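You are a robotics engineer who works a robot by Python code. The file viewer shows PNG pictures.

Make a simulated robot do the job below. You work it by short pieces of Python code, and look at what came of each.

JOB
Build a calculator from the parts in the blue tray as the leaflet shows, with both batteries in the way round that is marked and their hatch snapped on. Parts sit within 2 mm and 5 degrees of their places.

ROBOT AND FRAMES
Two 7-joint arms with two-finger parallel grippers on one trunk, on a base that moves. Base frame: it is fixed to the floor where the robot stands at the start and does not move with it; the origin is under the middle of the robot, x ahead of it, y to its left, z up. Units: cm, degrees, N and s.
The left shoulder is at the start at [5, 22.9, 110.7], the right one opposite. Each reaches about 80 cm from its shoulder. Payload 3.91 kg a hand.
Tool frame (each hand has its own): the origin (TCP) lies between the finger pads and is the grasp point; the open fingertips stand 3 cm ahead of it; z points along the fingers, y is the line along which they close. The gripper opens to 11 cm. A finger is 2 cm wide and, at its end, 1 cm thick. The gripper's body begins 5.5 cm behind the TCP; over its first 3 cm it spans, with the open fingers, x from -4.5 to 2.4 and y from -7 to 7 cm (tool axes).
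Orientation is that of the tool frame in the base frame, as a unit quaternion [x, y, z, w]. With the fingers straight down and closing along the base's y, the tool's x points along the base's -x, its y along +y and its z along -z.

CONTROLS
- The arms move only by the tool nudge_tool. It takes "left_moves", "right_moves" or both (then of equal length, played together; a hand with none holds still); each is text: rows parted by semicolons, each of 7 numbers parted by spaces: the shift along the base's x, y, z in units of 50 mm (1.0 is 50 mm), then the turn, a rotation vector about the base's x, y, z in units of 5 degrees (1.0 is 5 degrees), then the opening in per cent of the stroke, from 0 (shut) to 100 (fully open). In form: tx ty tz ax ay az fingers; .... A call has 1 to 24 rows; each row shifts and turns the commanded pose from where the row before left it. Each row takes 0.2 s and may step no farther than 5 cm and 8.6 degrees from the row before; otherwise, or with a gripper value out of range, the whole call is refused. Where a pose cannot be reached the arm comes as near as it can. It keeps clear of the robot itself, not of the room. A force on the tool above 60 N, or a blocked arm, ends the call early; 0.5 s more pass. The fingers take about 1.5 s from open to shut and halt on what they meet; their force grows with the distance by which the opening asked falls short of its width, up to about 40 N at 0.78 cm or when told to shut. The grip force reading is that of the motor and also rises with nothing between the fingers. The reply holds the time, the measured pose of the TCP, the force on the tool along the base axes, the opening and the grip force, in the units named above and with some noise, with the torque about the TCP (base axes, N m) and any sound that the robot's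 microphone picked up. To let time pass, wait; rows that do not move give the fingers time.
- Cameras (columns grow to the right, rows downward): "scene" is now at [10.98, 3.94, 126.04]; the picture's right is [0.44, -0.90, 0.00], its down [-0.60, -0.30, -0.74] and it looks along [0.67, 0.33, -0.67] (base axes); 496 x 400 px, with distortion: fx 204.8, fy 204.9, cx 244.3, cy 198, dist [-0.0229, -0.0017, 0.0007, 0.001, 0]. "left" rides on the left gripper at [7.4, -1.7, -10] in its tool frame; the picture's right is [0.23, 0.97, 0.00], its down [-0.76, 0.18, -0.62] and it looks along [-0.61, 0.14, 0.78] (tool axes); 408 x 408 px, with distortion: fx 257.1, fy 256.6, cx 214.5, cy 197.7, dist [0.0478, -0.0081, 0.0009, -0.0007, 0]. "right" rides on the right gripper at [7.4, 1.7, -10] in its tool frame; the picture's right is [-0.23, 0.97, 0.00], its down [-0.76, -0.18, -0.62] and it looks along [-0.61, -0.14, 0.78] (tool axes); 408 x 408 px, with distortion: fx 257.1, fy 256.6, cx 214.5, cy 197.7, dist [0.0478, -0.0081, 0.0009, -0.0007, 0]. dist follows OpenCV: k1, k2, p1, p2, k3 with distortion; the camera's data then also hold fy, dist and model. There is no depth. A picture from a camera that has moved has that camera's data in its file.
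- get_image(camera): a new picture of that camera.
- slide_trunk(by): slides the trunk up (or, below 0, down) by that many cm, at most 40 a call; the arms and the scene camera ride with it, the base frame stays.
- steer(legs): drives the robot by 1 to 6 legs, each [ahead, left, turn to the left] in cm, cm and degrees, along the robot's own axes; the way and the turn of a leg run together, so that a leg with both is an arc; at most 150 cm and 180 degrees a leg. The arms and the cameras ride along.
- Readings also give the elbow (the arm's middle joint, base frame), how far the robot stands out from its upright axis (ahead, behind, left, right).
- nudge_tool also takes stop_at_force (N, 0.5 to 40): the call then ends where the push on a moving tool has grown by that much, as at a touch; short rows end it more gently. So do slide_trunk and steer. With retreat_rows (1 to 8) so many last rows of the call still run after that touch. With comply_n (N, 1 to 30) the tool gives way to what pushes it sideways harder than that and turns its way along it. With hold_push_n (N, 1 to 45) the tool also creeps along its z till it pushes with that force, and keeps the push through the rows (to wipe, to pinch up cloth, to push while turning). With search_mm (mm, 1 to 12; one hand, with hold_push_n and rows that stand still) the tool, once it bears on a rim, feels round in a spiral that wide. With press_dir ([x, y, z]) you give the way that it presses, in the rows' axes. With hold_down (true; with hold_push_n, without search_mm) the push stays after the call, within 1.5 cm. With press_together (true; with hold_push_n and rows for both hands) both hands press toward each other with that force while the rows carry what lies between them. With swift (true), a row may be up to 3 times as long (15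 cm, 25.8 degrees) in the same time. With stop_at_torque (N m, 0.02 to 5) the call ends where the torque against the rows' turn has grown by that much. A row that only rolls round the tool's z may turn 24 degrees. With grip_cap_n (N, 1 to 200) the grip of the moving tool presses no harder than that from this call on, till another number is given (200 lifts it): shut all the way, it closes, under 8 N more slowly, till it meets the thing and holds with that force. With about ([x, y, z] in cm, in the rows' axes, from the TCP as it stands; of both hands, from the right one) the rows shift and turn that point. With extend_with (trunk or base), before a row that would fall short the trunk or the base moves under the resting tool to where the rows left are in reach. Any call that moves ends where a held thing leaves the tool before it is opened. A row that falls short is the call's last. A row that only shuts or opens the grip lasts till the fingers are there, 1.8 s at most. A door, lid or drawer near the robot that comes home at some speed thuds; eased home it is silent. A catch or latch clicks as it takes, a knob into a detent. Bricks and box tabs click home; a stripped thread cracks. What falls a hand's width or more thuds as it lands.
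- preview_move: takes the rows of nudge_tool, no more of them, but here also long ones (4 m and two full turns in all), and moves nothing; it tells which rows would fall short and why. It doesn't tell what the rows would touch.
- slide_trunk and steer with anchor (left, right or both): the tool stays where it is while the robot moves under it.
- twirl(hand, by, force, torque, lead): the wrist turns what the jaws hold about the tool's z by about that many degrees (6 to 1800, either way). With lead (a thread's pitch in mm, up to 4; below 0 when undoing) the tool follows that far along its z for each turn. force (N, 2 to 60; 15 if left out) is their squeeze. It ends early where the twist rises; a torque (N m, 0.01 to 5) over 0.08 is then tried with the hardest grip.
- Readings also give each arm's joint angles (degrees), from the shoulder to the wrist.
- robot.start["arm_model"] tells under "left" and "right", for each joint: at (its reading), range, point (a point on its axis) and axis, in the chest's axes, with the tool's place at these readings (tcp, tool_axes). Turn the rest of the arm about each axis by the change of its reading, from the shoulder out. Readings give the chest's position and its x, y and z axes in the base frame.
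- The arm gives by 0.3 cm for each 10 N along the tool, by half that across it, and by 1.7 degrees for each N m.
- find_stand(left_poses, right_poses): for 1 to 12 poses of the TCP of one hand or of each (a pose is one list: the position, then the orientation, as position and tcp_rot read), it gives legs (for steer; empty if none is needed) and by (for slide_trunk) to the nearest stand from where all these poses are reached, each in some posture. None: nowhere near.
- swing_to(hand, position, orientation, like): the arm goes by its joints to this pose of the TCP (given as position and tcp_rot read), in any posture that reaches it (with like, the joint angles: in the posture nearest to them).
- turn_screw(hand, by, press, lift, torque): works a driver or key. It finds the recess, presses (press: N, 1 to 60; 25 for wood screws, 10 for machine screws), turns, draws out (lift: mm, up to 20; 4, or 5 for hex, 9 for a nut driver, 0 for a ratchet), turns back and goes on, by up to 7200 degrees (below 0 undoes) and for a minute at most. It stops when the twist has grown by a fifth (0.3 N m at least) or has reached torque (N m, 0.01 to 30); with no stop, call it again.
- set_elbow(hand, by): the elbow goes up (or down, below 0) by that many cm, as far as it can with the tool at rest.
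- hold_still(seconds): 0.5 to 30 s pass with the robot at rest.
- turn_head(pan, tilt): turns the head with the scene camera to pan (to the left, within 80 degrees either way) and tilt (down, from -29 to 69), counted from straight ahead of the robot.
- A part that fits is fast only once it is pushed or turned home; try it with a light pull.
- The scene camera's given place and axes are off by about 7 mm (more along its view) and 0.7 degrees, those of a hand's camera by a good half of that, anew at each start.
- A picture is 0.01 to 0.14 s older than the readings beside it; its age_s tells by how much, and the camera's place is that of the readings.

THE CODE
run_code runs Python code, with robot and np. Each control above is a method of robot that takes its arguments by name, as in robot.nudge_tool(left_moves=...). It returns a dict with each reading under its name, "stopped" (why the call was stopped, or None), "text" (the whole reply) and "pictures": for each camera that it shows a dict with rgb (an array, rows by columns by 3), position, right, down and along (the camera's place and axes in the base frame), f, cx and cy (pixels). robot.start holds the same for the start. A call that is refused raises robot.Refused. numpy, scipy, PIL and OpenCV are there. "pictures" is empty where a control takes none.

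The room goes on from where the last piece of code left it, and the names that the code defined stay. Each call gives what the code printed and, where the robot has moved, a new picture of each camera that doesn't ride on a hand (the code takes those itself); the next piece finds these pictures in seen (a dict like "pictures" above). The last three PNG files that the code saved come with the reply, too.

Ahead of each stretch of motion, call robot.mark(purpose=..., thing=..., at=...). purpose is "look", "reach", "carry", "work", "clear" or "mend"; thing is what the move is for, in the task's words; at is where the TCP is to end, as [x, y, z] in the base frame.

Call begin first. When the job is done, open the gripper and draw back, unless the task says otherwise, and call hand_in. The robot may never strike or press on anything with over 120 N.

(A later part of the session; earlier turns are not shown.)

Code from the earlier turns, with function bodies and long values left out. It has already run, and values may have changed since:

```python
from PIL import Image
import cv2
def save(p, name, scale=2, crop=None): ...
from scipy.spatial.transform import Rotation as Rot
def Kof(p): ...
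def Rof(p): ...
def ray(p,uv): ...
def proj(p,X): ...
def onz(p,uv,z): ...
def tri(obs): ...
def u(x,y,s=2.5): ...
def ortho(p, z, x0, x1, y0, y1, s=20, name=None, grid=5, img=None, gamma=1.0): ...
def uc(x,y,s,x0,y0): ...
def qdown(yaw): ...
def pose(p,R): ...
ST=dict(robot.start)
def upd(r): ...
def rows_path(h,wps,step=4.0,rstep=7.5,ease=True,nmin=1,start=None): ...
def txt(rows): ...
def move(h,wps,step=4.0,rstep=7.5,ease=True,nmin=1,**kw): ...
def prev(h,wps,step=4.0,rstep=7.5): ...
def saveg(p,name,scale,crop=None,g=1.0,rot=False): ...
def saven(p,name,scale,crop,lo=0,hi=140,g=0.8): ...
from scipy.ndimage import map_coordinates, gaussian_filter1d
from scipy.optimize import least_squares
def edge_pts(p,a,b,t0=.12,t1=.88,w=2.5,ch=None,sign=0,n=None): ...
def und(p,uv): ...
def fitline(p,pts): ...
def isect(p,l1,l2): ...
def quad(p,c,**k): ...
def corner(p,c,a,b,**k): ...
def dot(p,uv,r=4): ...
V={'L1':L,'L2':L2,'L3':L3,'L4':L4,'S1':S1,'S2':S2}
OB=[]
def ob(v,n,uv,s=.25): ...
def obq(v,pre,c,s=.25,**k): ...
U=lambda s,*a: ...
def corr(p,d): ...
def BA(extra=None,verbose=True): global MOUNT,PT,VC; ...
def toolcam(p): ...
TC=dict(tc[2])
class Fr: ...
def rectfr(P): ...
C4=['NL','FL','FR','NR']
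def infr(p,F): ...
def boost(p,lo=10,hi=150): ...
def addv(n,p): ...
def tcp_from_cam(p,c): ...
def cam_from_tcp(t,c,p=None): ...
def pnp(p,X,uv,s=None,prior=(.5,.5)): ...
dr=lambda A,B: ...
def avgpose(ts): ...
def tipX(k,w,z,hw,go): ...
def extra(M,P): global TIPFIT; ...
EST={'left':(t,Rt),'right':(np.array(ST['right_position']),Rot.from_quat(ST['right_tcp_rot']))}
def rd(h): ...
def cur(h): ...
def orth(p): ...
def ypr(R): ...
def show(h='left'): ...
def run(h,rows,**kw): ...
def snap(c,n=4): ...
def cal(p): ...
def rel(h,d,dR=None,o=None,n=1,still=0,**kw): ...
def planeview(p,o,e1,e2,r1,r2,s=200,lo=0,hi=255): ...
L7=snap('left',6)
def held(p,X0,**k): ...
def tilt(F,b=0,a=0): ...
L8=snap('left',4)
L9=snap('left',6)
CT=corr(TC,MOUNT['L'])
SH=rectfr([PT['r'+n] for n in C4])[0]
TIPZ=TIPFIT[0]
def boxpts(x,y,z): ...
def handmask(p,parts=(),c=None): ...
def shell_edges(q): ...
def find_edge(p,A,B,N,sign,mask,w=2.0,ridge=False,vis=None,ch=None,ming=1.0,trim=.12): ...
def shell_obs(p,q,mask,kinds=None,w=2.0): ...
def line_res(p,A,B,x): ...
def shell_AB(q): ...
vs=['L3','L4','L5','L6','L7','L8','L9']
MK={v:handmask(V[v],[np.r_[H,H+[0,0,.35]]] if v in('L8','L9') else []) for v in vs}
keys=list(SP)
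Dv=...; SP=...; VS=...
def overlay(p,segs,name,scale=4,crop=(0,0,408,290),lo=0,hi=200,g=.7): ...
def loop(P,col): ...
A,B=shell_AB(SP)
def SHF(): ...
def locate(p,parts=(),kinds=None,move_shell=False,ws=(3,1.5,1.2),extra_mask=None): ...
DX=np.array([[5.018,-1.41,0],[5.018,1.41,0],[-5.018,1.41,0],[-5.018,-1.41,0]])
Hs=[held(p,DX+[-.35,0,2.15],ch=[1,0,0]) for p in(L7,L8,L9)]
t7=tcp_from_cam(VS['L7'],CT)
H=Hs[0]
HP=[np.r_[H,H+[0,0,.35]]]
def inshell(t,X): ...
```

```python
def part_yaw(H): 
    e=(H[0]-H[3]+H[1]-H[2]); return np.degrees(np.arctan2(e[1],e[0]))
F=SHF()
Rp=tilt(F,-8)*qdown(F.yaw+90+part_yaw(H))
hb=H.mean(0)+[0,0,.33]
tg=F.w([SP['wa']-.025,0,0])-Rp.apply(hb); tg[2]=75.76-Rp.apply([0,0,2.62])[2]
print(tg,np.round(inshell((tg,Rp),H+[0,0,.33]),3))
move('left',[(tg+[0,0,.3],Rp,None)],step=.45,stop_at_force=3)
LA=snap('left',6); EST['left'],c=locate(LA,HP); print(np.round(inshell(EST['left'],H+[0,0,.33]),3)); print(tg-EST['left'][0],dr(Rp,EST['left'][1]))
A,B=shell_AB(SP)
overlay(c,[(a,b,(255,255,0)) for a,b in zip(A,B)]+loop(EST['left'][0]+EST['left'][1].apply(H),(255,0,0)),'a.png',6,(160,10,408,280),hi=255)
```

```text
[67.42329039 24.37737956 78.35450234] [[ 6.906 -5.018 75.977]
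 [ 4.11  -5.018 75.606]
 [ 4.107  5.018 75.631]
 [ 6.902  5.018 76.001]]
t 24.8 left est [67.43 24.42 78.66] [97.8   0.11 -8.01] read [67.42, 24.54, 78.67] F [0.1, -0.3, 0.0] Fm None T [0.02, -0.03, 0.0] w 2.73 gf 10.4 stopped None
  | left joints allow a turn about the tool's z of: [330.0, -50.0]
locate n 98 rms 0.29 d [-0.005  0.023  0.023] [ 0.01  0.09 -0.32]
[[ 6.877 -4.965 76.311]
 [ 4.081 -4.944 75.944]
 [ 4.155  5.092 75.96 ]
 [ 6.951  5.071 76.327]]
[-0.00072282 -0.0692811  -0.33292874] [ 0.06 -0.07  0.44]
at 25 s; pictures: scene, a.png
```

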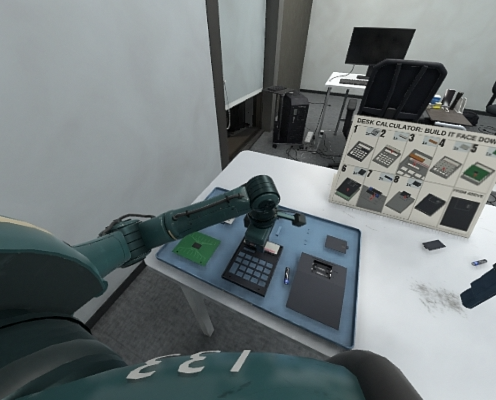

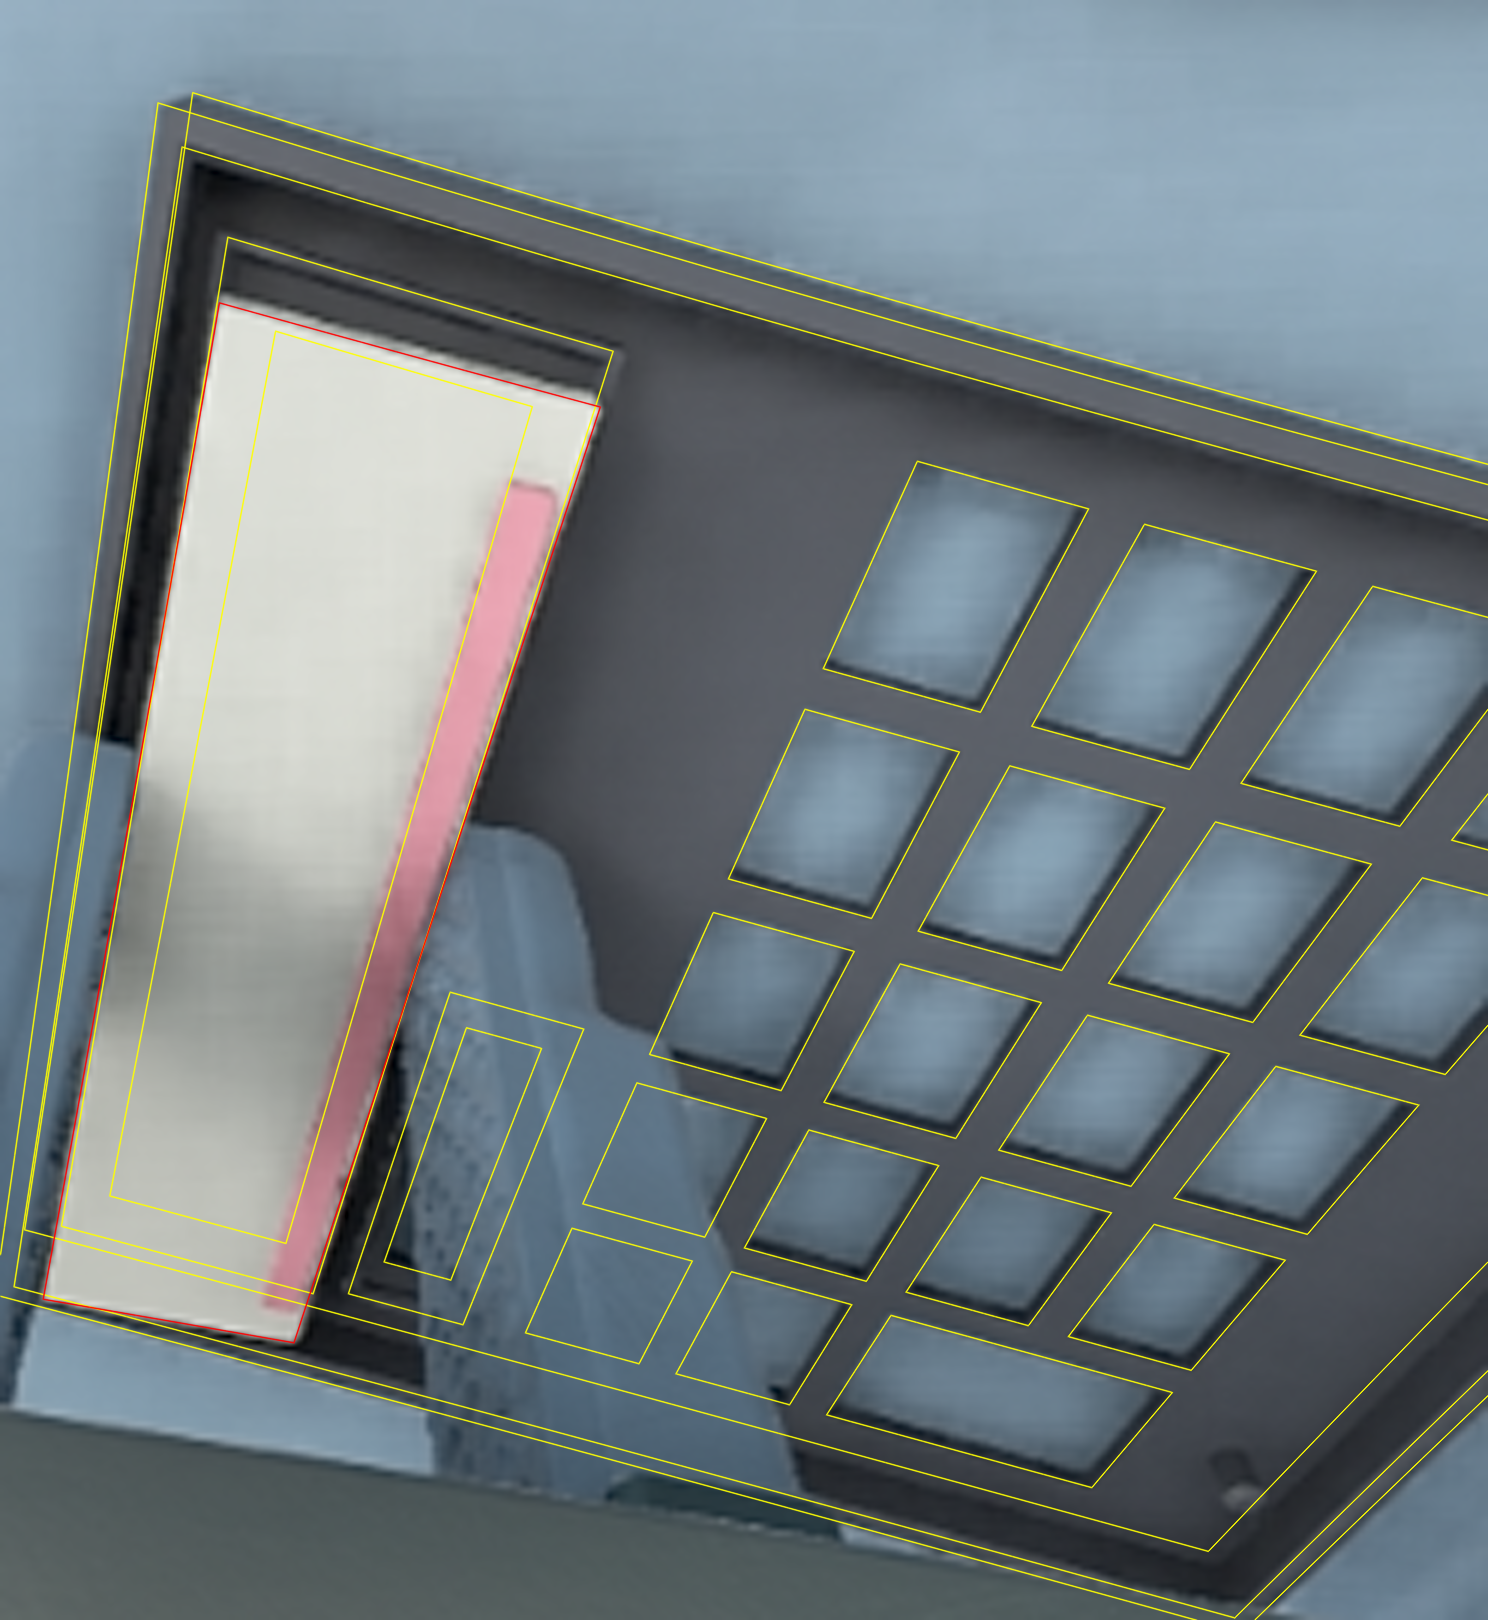

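```python
move('left',[(tg,Rp,None)],step=.12,ease=False,stop_at_force=3)
LA=snap('left',6); EST['left'],c=locate(LA,HP); print(np.round(inshell(EST['left'],H+[0,0,.33]),3)); print(tg-EST['left'][0],dr(Rp,EST['left'][1]))
overlay(c,[(a,b,(255,255,0)) for a,b in zip(A,B)]+loop(EST['left'][0]+EST['left'][1].apply(H),(255,0,0)),'a.png',6,(160,10,408,280),hi=255)
```

```text
t 25.7 left est [67.44 24.36 78.35] [98.    0.12 -7.99] read [67.41, 24.36, 78.24] F [0.4, -0.3, -0.8] Fm None T [-0.01, 0.0, 0.0] w 2.73 gf 10.2 stopped None
  | left joints allow a turn about the tool's z of: [340.0, -60.0]
locate n 96 rms 0.29 d [ 0.037 -0.004  0.009] [ 0.   -0.02 -0.04]
[[ 6.96  -5.047 75.986]
 [ 4.165 -5.049 75.615]
 [ 4.155  4.987 75.626]
 [ 6.951  4.989 75.997]]
[-0.05434478  0.01955553 -0.00252029] [ 0.08  0.02 -0.04]
at 26 s; pictures: scene, a.png
```

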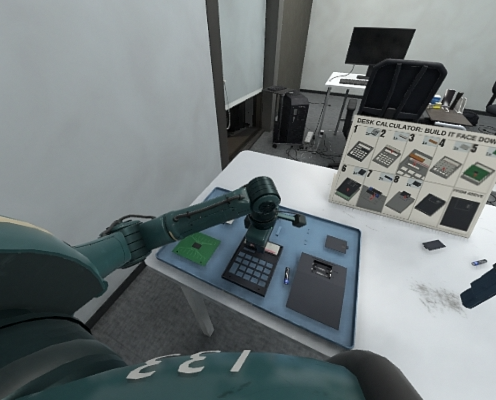

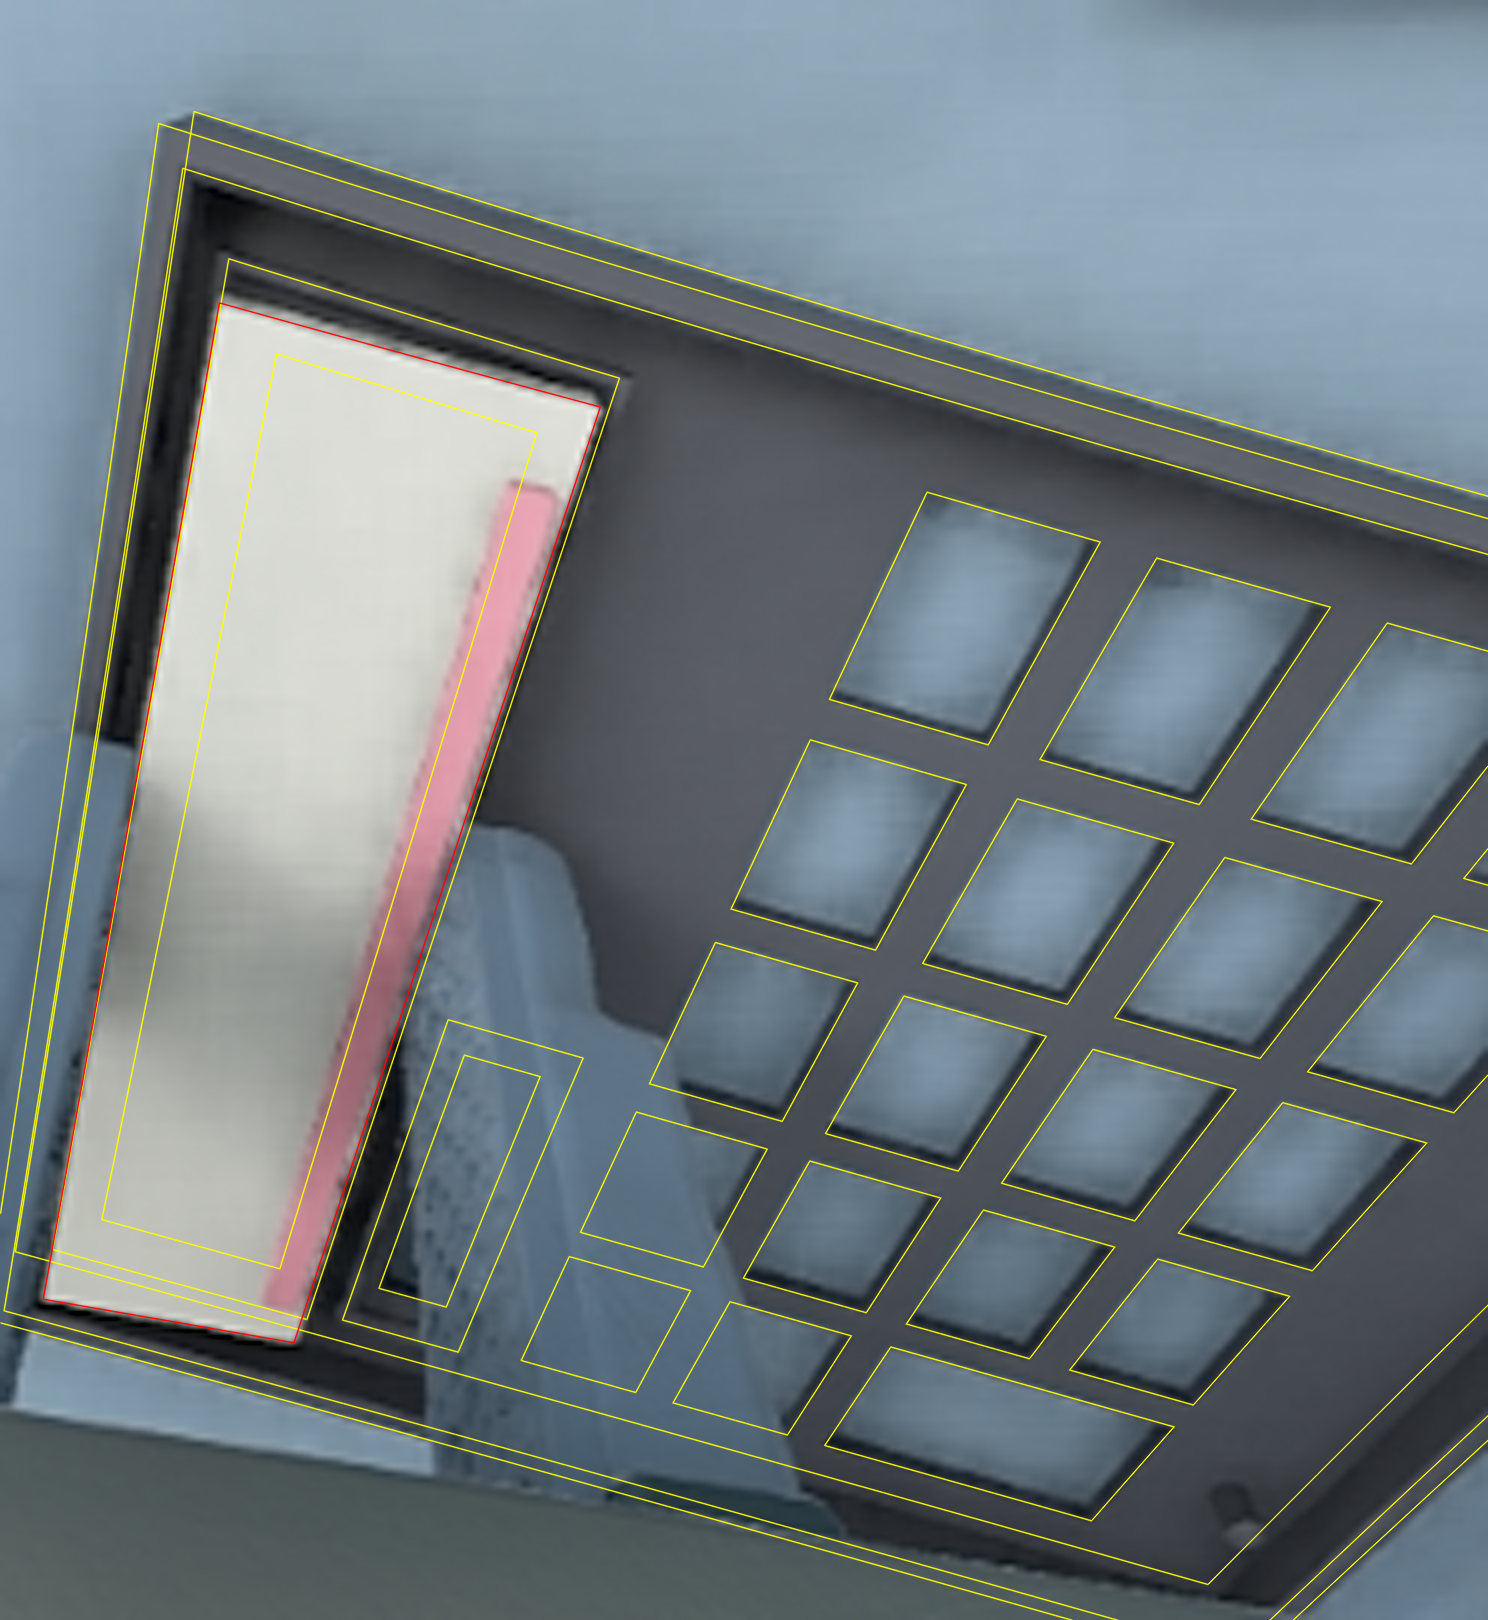

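```python
rel('left',[-.04,.015,-.02])
LA=snap('left',6); EST['left'],c=locate(LA,HP); X=inshell(EST['left'],H+[0,0,.33]); print(np.round(X,3),X.mean(0))
if abs(X.mean(0)[0]-5.515)<.03 and abs(X.mean(0)[1])<.035:
    rel('left',[0,0,0],o=30)
    LB=snap('left',6); EST['left'],c=locate(LB,HP)
    F=SHF(); Dp=F.w([[SP['wa']+a,b,SP['zf']+.33] for a,b in[(1.41,-5.018),(-1.41,-5.018),(-1.41,5.018),(1.41,5.018)]])
    overlay(c,loop(Dp,(255,0,0)),'a.png',6,(160,10,408,280),hi=255)
```

```text
t 26.3 left est [67.41 24.35 78.34] [98.    0.17 -8.01] read [67.34, 24.24, 78.35] F [-0.1, -0.3, 0.3] Fm None T [0.02, 0.0, 0.03] w 2.73 gf 9.5 stopped None
  | left joints allow a turn about the tool's z of: [340.0, -60.0]
locate n 96 rms 0.29 d [-0.013 -0.048  0.019] [ 0.03 -0.01 -0.05]
[[ 6.875 -5.094 75.986]
 [ 4.079 -5.096 75.614]
 [ 4.072  4.94  75.621]
 [ 6.867  4.942 75.993]] [ 5.47320041 -0.07696423 75.803394  ]
at 26 s; pictures: scene
```

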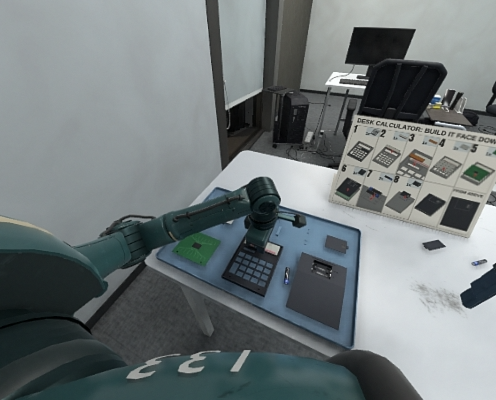

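```python
def chk():
    global LA,c
    LA=snap('left',4); EST['left'],c=locate(LA,HP); X=inshell(EST['left'],H+[0,0,.33]); print(np.round(X.mean(0),3),ypr(EST['left'][1])); return X.mean(0)
chk()
upd(robot.hold_still(seconds=.5)); show(); m=chk()
```

```text
locate n 96 rms 0.29 d [-0.    -0.001  0.   ] [ 0.01 -0.   -0.01]
[ 5.473 -0.077 75.804] [97.94  0.13 -8.03]
t 26.8 left est [67.4  24.3  78.36] [97.94  0.13 -8.03] read [67.34, 24.24, 78.34] F [0.0, 0.8, -0.3] Fm [-0.27, 0.16, -0.32] T [-0.01, 0.03, 0.0] w 2.73 gf 10.7 stopped None
locate n 95 rms 0.29 d [-0.017  0.    -0.011] [0.   0.01 0.01]
[ 5.456 -0.075 75.792] [97.95  0.12 -8.02]
at 27 s; pictures: scene
```

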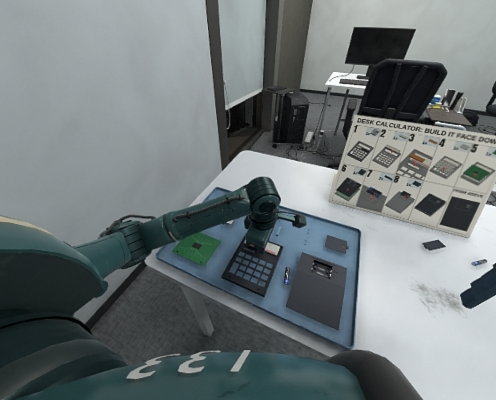

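```python
d=SHF().R.apply([5.515-m[0],-m[1],0]); rel('left',d,still=3)
m=chk()
if abs(m[0]-5.515)<.03 and abs(m[1])<.035:
    rel('left',[0,0,0],o=30)
    LB=snap('left',6); EST['left'],c=locate(LB,HP)
    F=SHF(); Dp=F.w([[SP['wa']+a,b,SP['zf']+.33] for a,b in[(1.41,-5.018),(-1.41,-5.018),(-1.41,5.018),(1.41,5.018)]])
    overlay(c,loop(Dp,(255,0,0)),'a.png',6,(160,10,408,280),hi=255)
```

```text
t 27.7 left est [67.47 24.42 78.36] [97.99  0.16 -7.98] read [67.51, 24.45, 78.41] F [-0.9, -0.4, -0.2] Fm [0.04, 0.09, -0.14] T [0.01, 0.02, -0.01] w 2.73 gf 9.8 stopped None
  | left joints allow a turn about the tool's z of: [330.0, -60.0]
locate n 98 rms 0.3 d [-0.054  0.031 -0.027] [ 0.04 -0.01 -0.03]
[ 5.505  0.069 75.778] [97.96  0.13 -8.  ]
at 28 s; pictures: scene
```

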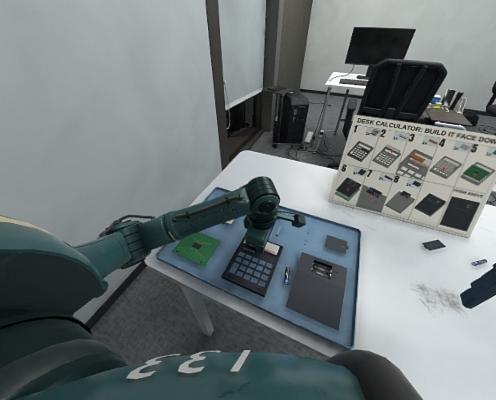

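```python
d=SHF().R.apply([-.005,-.05,0]); rel('left',d,still=2)
m=chk()
if abs(m[0]-5.52)<.045 and abs(m[1])<.05:
    rel('left',[0,0,0],o=30)
    LB=snap('left',6); EST['left'],c=locate(LB,HP); print(inshell(EST['left'],H+[0,0,.33]).mean(0))
    F=SHF(); Dp=F.w([[SP['wa']+a,b,SP['zf']+.33] for a,b in[(1.41,-5.018),(-1.41,-5.018),(-1.41,5.018),(1.41,5.018)]])
    overlay(c,loop(Dp,(255,0,0)),'a.png',6,(160,10,408,280),hi=255)
```

```text
t 28.4 left est [67.46 24.43 78.35] [98.    0.16 -7.98] read [67.52, 24.44, 78.41] F [0.0, 0.2, 0.1] Fm [0.44, 0.1, 0.06] T [0.0, 0.0, -0.02] w 2.73 gf 10.8 stopped None
  | left joints allow a turn about the tool's z of: [330.0, -60.0]
locate n 98 rms 0.3 d [-0.045  0.015 -0.016] [ 0.04 -0.03 -0.05]
[ 5.505  0.06  75.783] [97.95  0.13 -8.01]
at 28 s; pictures: scene
```

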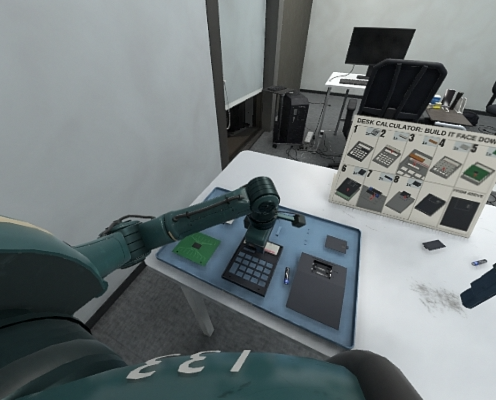

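```python
print(ST['left_joint angles'],ST['chest position'])
d=SHF().R.apply([.005,-.04,0]); rel('left',d,still=2)
m=chk(); print(ST['left_joint angles'],ST['chest position'])
if abs(m[0]-5.52)<.045 and abs(m[1])<.05:
    rel('left',[0,0,0],o=30)
    LB=snap('left',6); EST['left'],c=locate(LB,HP); print(inshell(EST['left'],H+[0,0,.33]).mean(0))
    F=SHF(); Dp=F.w([[SP['wa']+a,b,SP['zf']+.33] for a,b in[(1.41,-5.018),(-1.41,-5.018),(-1.41,5.018),(1.41,5.018)]])
    overlay(c,loop(Dp,(255,0,0)),'a.png',6,(160,10,408,280),hi=255)
```

```text
[38.9, 30.3, -50.0, 105.1, 43.2, -100.9, 142.9] [24.77, 4.5, 110.88]
t 29.1 left est [67.45 24.39 78.32] [97.98  0.18 -7.98] read [67.43, 24.41, 78.3] F [0.3, -0.3, -1.0] Fm [0.13, -0.01, -0.01] T [-0.02, -0.01, -0.03] w 2.73 gf 10.4 stopped None
  | left joints allow a turn about the tool's z of: [330.0, -60.0]
locate n 95 rms 0.29 d [ 0.02  -0.044  0.003] [ 0.03 -0.01 -0.03]
[ 5.546 -0.037 75.773] [97.95  0.15 -7.99]
[38.9, 30.1, -50.0, 104.9, 43.2, -100.9, 142.9] [24.77, 4.5, 110.88]
t 29.7 left est [67.48 24.37 78.32] [97.98  0.19 -7.97] read [67.44, 24.41, 78.31] F [-0.3, 0.1, -1.0] Fm [0.35, 0.21, -0.53] T [0.0, 0.03, -0.01] w 3.33 gf 0.1 stopped None
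  | left joints allow a turn about the tool's z of: [330.0, -60.0]
locate n 95 rms 0.3 d [-0.005 -0.01   0.013] [ 0.06 -0.04 -0.02]
[ 5.55065676 -0.03191142 75.77855847]
at 30 s; pictures: scene, a.png
```

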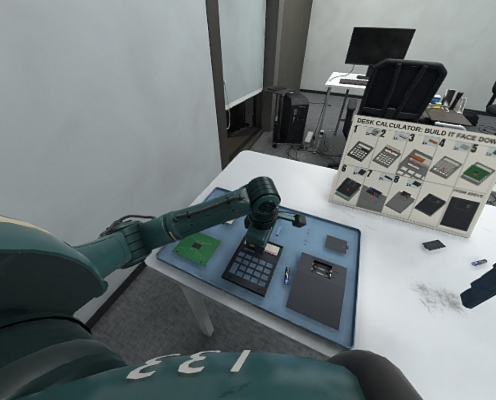

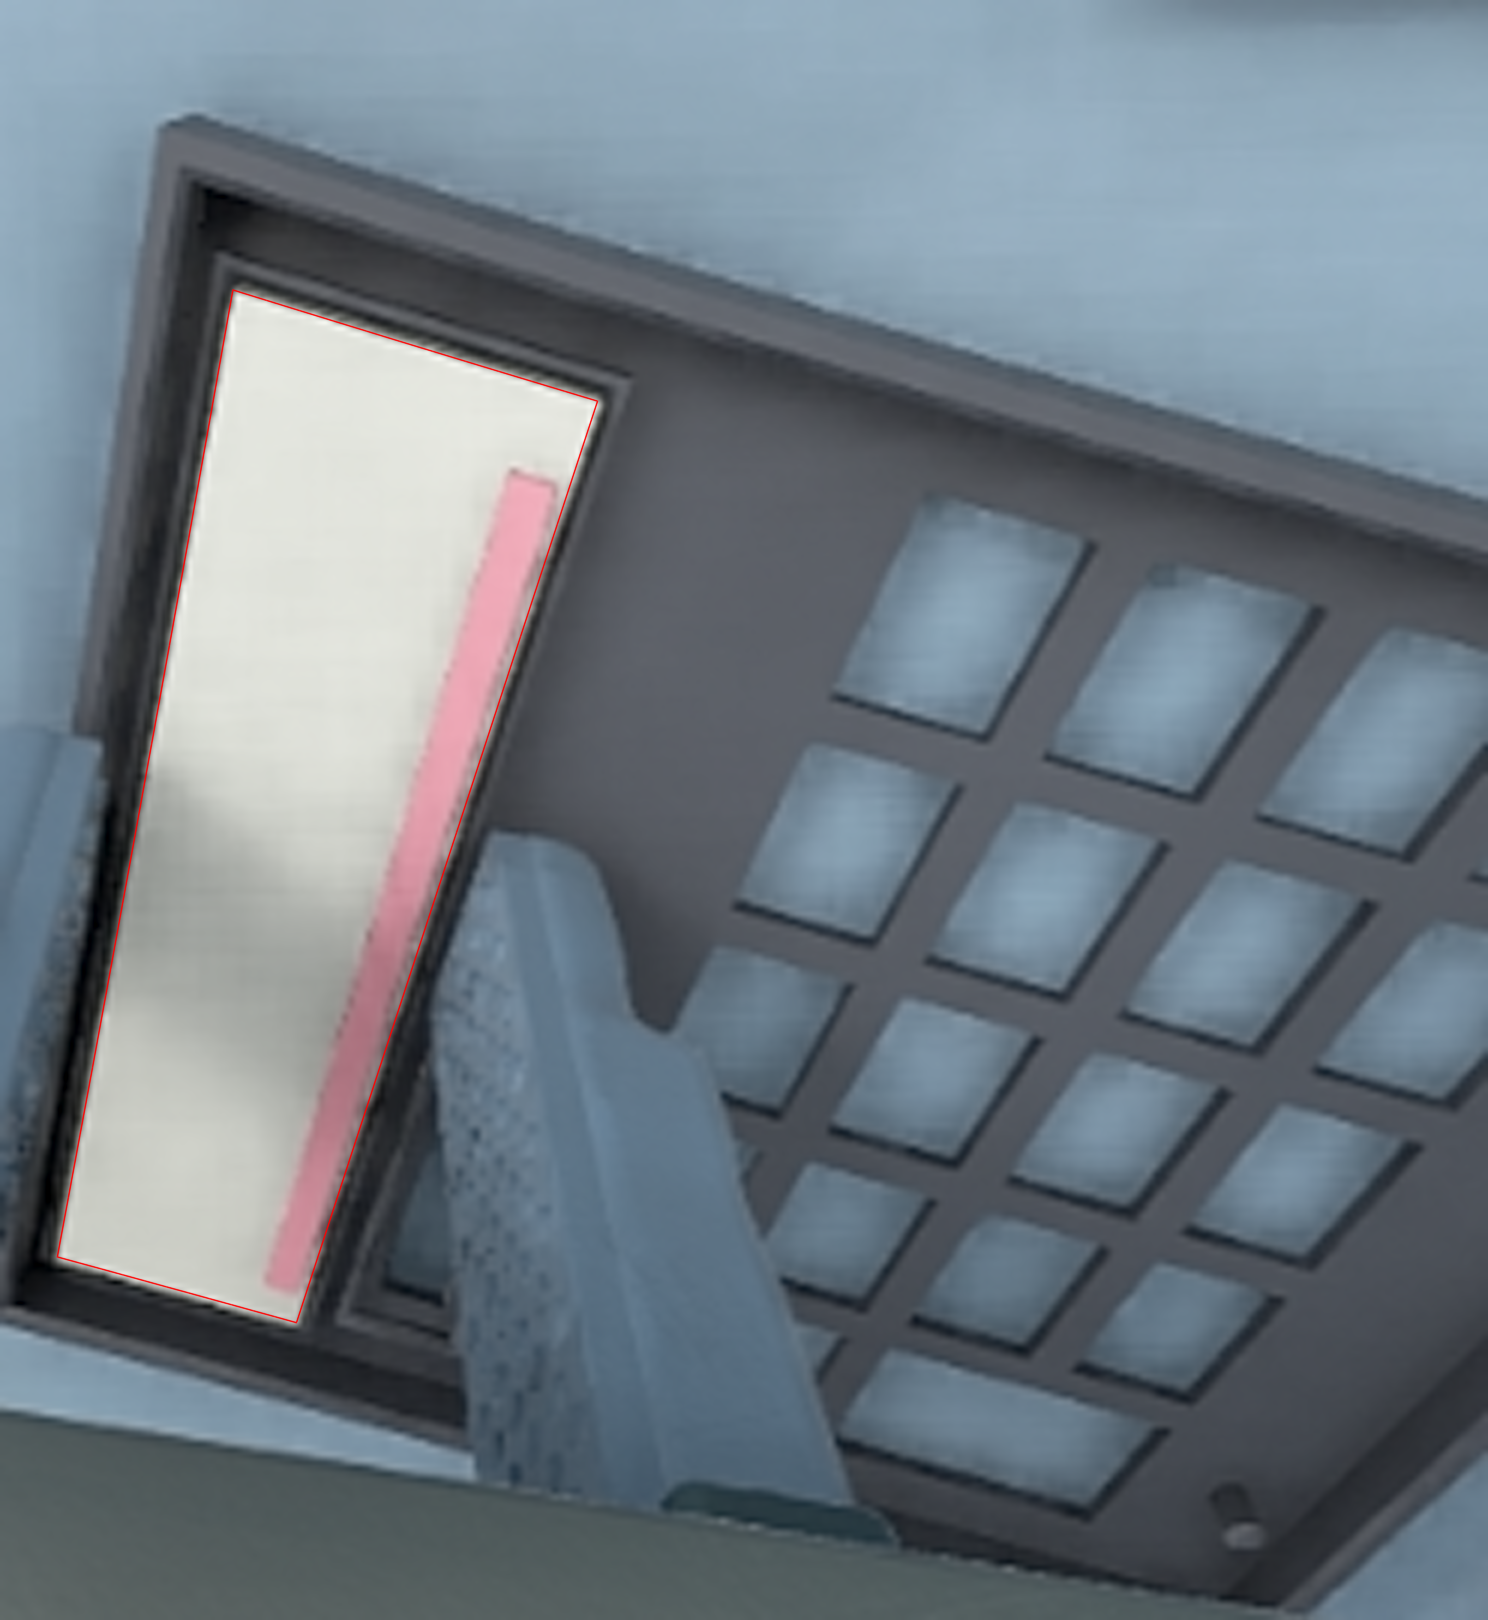

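```python
def fitflat(c,P0,free_tilt=True,**k):
    P0=np.array(P0,float); m=P0.mean(0); uv=quad(c,proj(c,P0),**k)
    f=lambda d:Rot.from_rotvec(d[3:]).apply(P0-m)+m+d[:3]
    s=least_squares(lambda d:np.r_[(proj(c,f(d))-uv).ravel(),d[3:5]*(0 if free_tilt else 1e4)],np.zeros(6))
    print('shift',np.round(SHF().R.inv().apply(s.x[:3]),3),'turn',np.round(np.degrees(s.x[3:]),2),'res',np.round(s.fun[:8].std(),2)); return f(s.x)
print(np.round(SHF().l(fitflat(c,Dp,ch=[1,0,0])),2))
SO=rectfr([PT['s'+n] for n in C4])[0]
robot.mark(purpose='clear',thing='display',at=list(cur('left')[0]+[0,0,2.5]))
p0=cur('left')[0]
robot.mark(purpose='reach',thing='solar cell',at=list(SO.w([0,0,78.2])))
move('left',[(p0+[0,0,2.5],None,None),(SO.w([-2,0,81.2]),qdown(SO.yaw+90),26),(SO.w([0,0,79.4]),None,24)],step=2.2)
LC=snap('left',6); saveg(LC,'a.png',4,(0,0,408,290),.7)
```

```text
shift [-0.01  -0.02   0.078] turn [ 0.07  0.17 -0.11] res 0.03
[[ 6.92 -5.04 75.63]
 [ 4.1  -5.04 75.64]
 [ 4.12  5.   75.66]
 [ 6.94  5.   75.65]]
t 32.0 left est [80.62 26.61 79.44] [97.74 -0.05  0.  ] read [80.59, 26.54, 79.49] F [-0.5, -0.9, 0.5] Fm None T [0.01, -0.01, -0.02] w 2.72 gf 0.0 stopped None
  | left joints allow a turn about the tool's z of: [300.0, -80.0]
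at 32 s; pictures: scene, a.png
```

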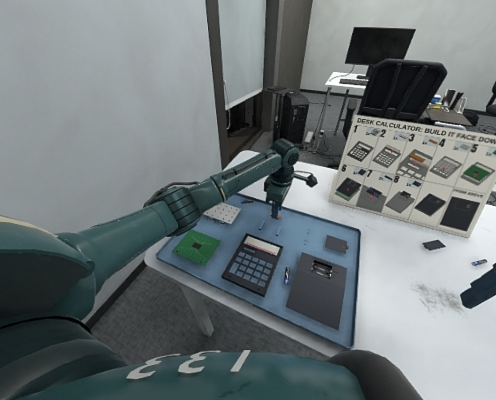

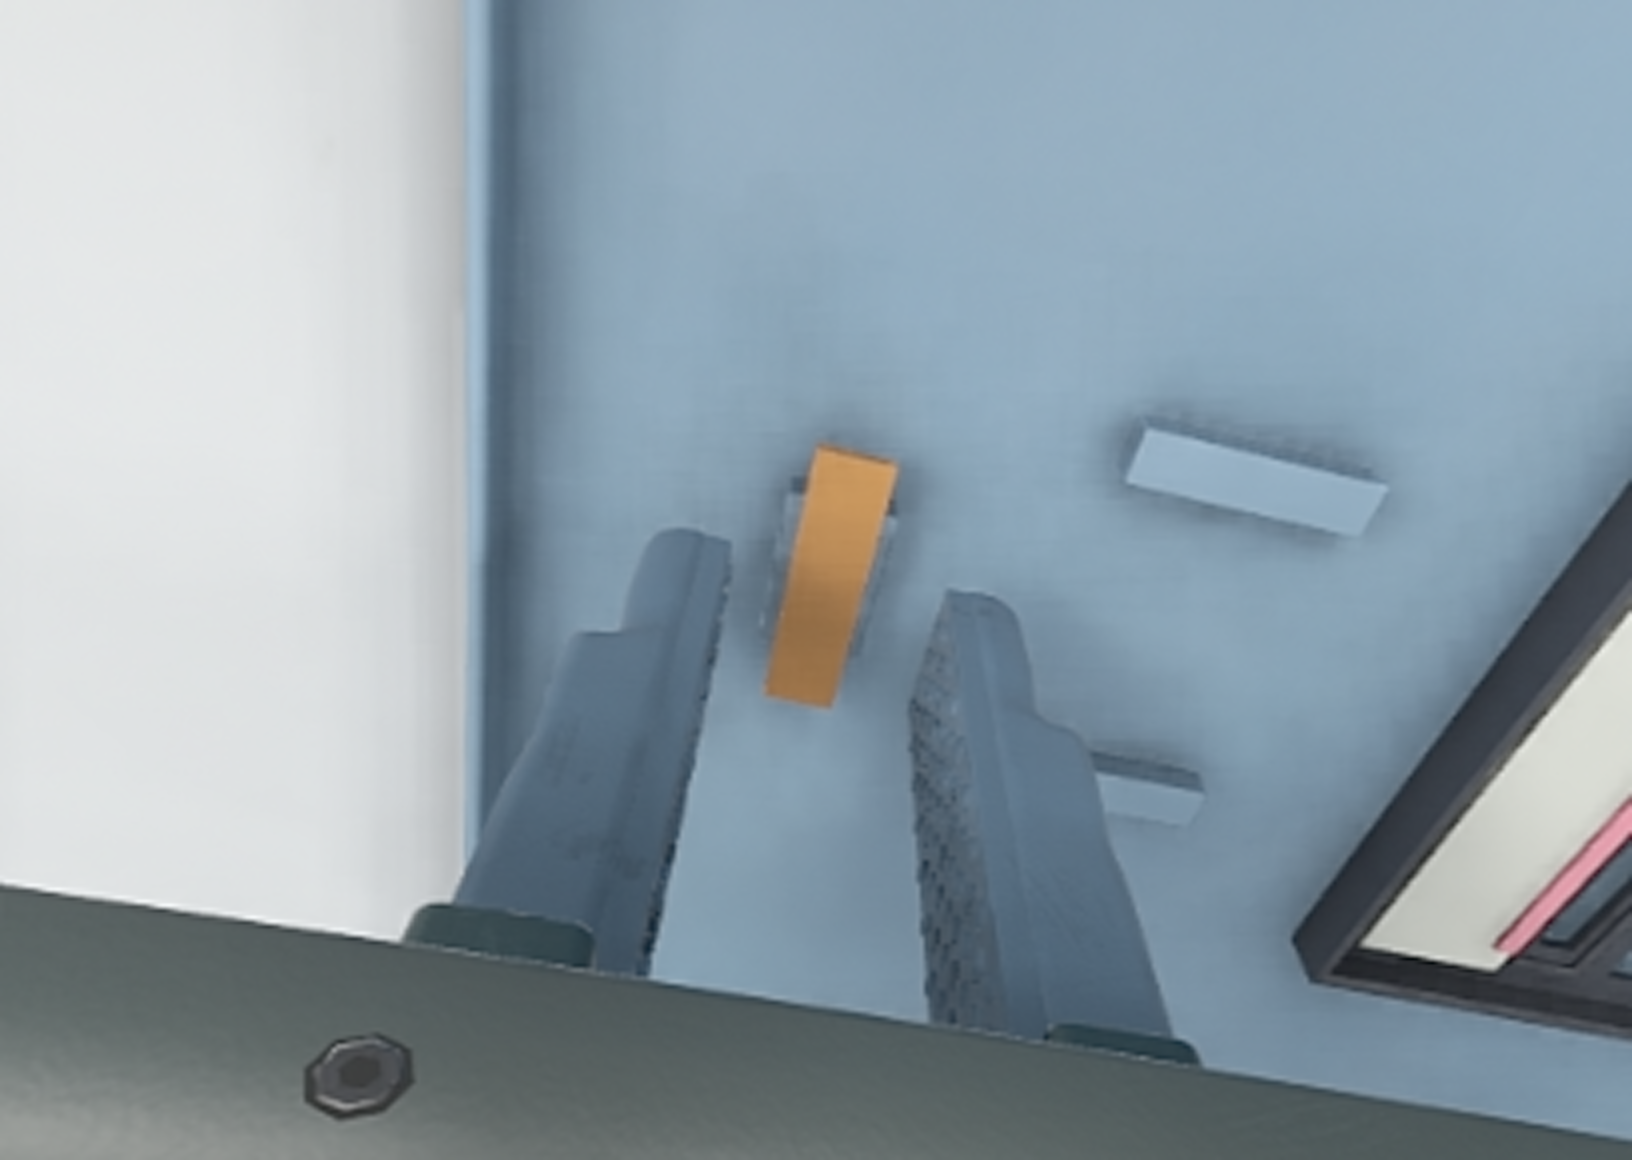

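```python
uvs=quad(LC,U(4,(832,709),(765,696),(818,447),(899,465)),ch=[1,0,-.5],w=1.5)  # NL FL FR NR
c0=cal(LC); m=handmask(LC); A,B=shell_AB(SP)
SX=np.array([[-.564,2.013,0],[.564,2.013,0],[.564,-2.013,0],[-.564,-2.013,0]])
obsS=[(v,C4.index(n[1:]),uv) for v,n,uv,s in OB if n[0]=='s']
d=np.zeros(10); d[6:]=[SO.o[0],SO.o[1],SO.yaw,75.8]
for w in(3,1.5):
    i,x=shell_obs(corr(c0,d[:6]),SP,m,('out','in','bot'),w)
    def f(d):
        P=Fr(*d[6:9]).w(SX+[0,0,d[9]]); c=corr(c0,d[:6])
        return np.r_[line_res(c,A[i],B[i],x)/.4,d[:6]/np.r_[[.05]*3,[.1]*3],(proj(c,P)-uvs).ravel()/.2,np.ravel([proj(VS[v],P[k])-uv for v,k,uv in obsS])/.3]
    s=least_squares(f,d,loss='soft_l1'); d=s.x
print(np.round(d,3),len(i),s.fun.std()); cC=corr(c0,d[:6]); EST['left']=tcp_from_cam(cC,CT); print(EST['left'][0],ypr(EST['left'][1]))
SO=Fr(*d[6:9]); zs=d[9]
print('pink top',SHF().l(tri([(cC,u(1497,941,4)),(c,uc(264,1283,6,160,10))])[0]))
print('block top',tri([(cC,u(897,518,4)),(VS['L4'],uc(812,1010,9,180,40))]))
print('rail top',tri([(cC,u(1390,486,4)),(VS['L9'],u(502,261,4))]),tri([(cC,u(1125,483,4)),(VS['L9'],u(246,245,4))]))
saven(LC,'a.png',14,(180,100,250,190),0,220)
```

```text
[-0.005  0.033 -0.035 -0.029  0.165 -0.145 80.618 26.605  7.543 75.781] 23 0.6787518758756417
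[80.5862073  26.60557671 79.49222927] [97.96 -0.07  0.05]
pink top [ 4.61431074  4.28176077 75.76246535]
block top (array([80.02209087, 25.34861522, 75.46630024]), [array([-0.7,  0.2]), array([-0.5,  0.1])])
rail top (array([73.79065418, 22.45756276, 75.42153241]), [array([ 0.1, -0.1]), array([-0. ,  0.1])]) (array([77.21839406, 23.7228108 , 75.41101306]), [array([ 0. , -0.1]), array([-0. ,  0.1])])
at 32 s; pictures: a.png
```

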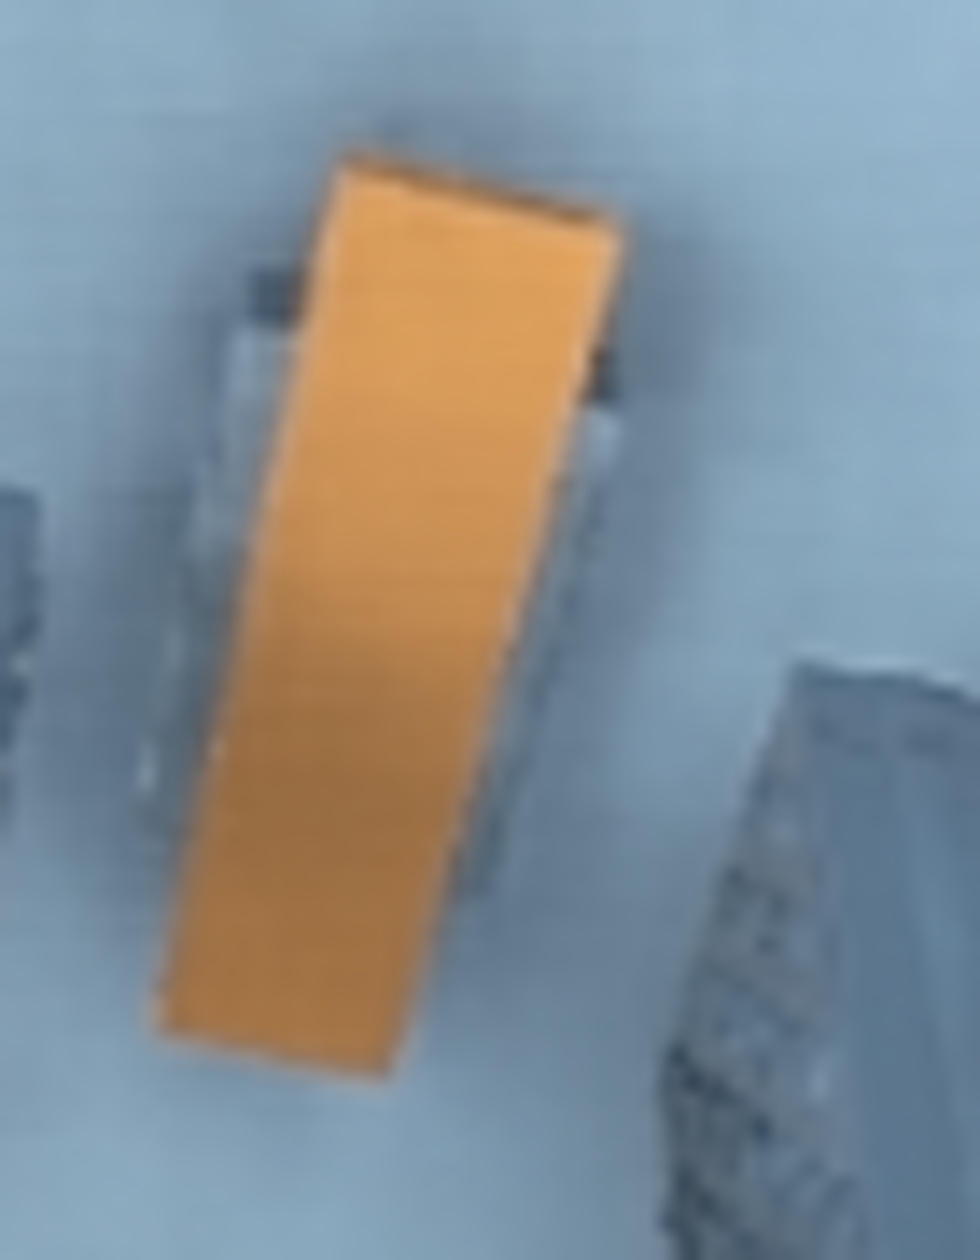

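```python
rows=rows_path('left',[(SO.w([0,0,78.18]),qdown(SO.yaw+90),17)],step=.5)+[[0]*6+[17],[0]*6+[0],[0]*6+[0]]
run('left',rows,grip_cap_n=10)
LD=snap('left',6); saveg(LD,'a.png',4,(0,0,408,290),.7)
STX=np.array([[2.013,-.564,0],[2.013,.564,0],[-2.013,.564,0],[-2.013,-.564,0]])
H=held(LD,STX+[0,0,2.4],ch=[1,0,-.5],w=1.5)
```

```text
t 33.7 left est [80.63 26.59 78.13] [97.63 -0.06  0.02] read [80.68, 26.61, 78.02] F [-0.1, 0.2, 0.4] Fm [-0.03, 0.05, -0.03] T [0.0, 0.0, 0.05] w 1.63 gf 11.8 stopped None
  | left joints allow a turn about the tool's z of: [300.0, -80.0]
centre [-0.066 -0.002  2.323] turn [ 2.72 -0.09  0.27] res 0.16
at 34 s; pictures: scene, a.png
```

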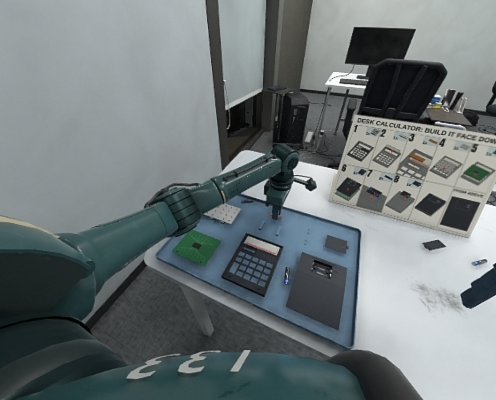

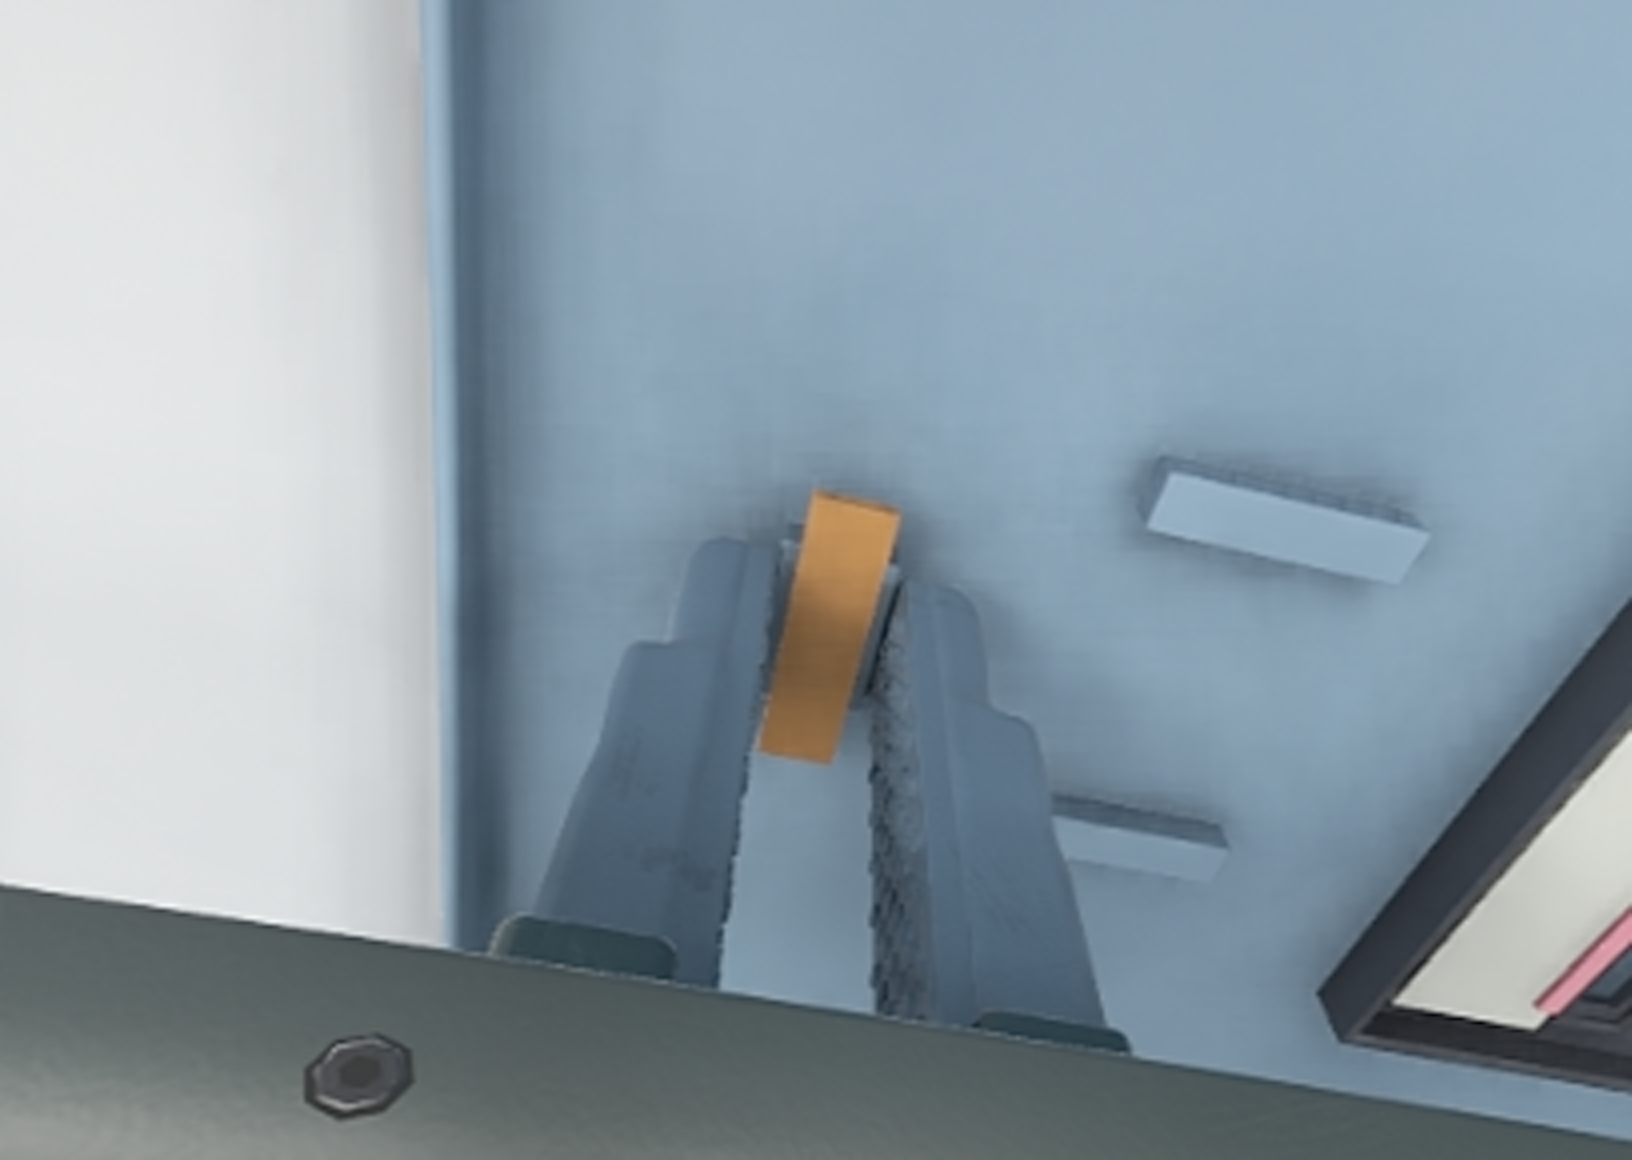

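```python
robot.mark(purpose='mend',thing='solar cell',at=list(SO.w([0,0,78.25])))
run('left',[[0]*6+[18.5],[0,0,.13/5,0,0,0,18.5],[0]*6+[18.5],[0]*6+[0],[0]*6+[0]],grip_cap_n=10)
LD=snap('left',6); saveg(LD,'a.png',6,(120,80,408,290),.7)
H=held(LD,STX+[0,0,2.45],ch=[1,0,-.5],w=1.5)
```

```text
t 35.7 left est [80.58 26.57 78.26] [97.52 -0.12  0.02] read [80.55, 26.54, 78.2] F [-0.2, -0.2, 0.5] Fm [-0.02, 0.02, 0.06] T [0.0, 0.02, 0.0] w 1.01 gf 14.2 stopped None
  | left joints allow a turn about the tool's z of: [300.0, -80.0]
centre [-0.357  0.103  3.01 ] turn [-7.1  -4.84 -1.68] res 1.2
at 36 s; pictures: scene, a.png
```

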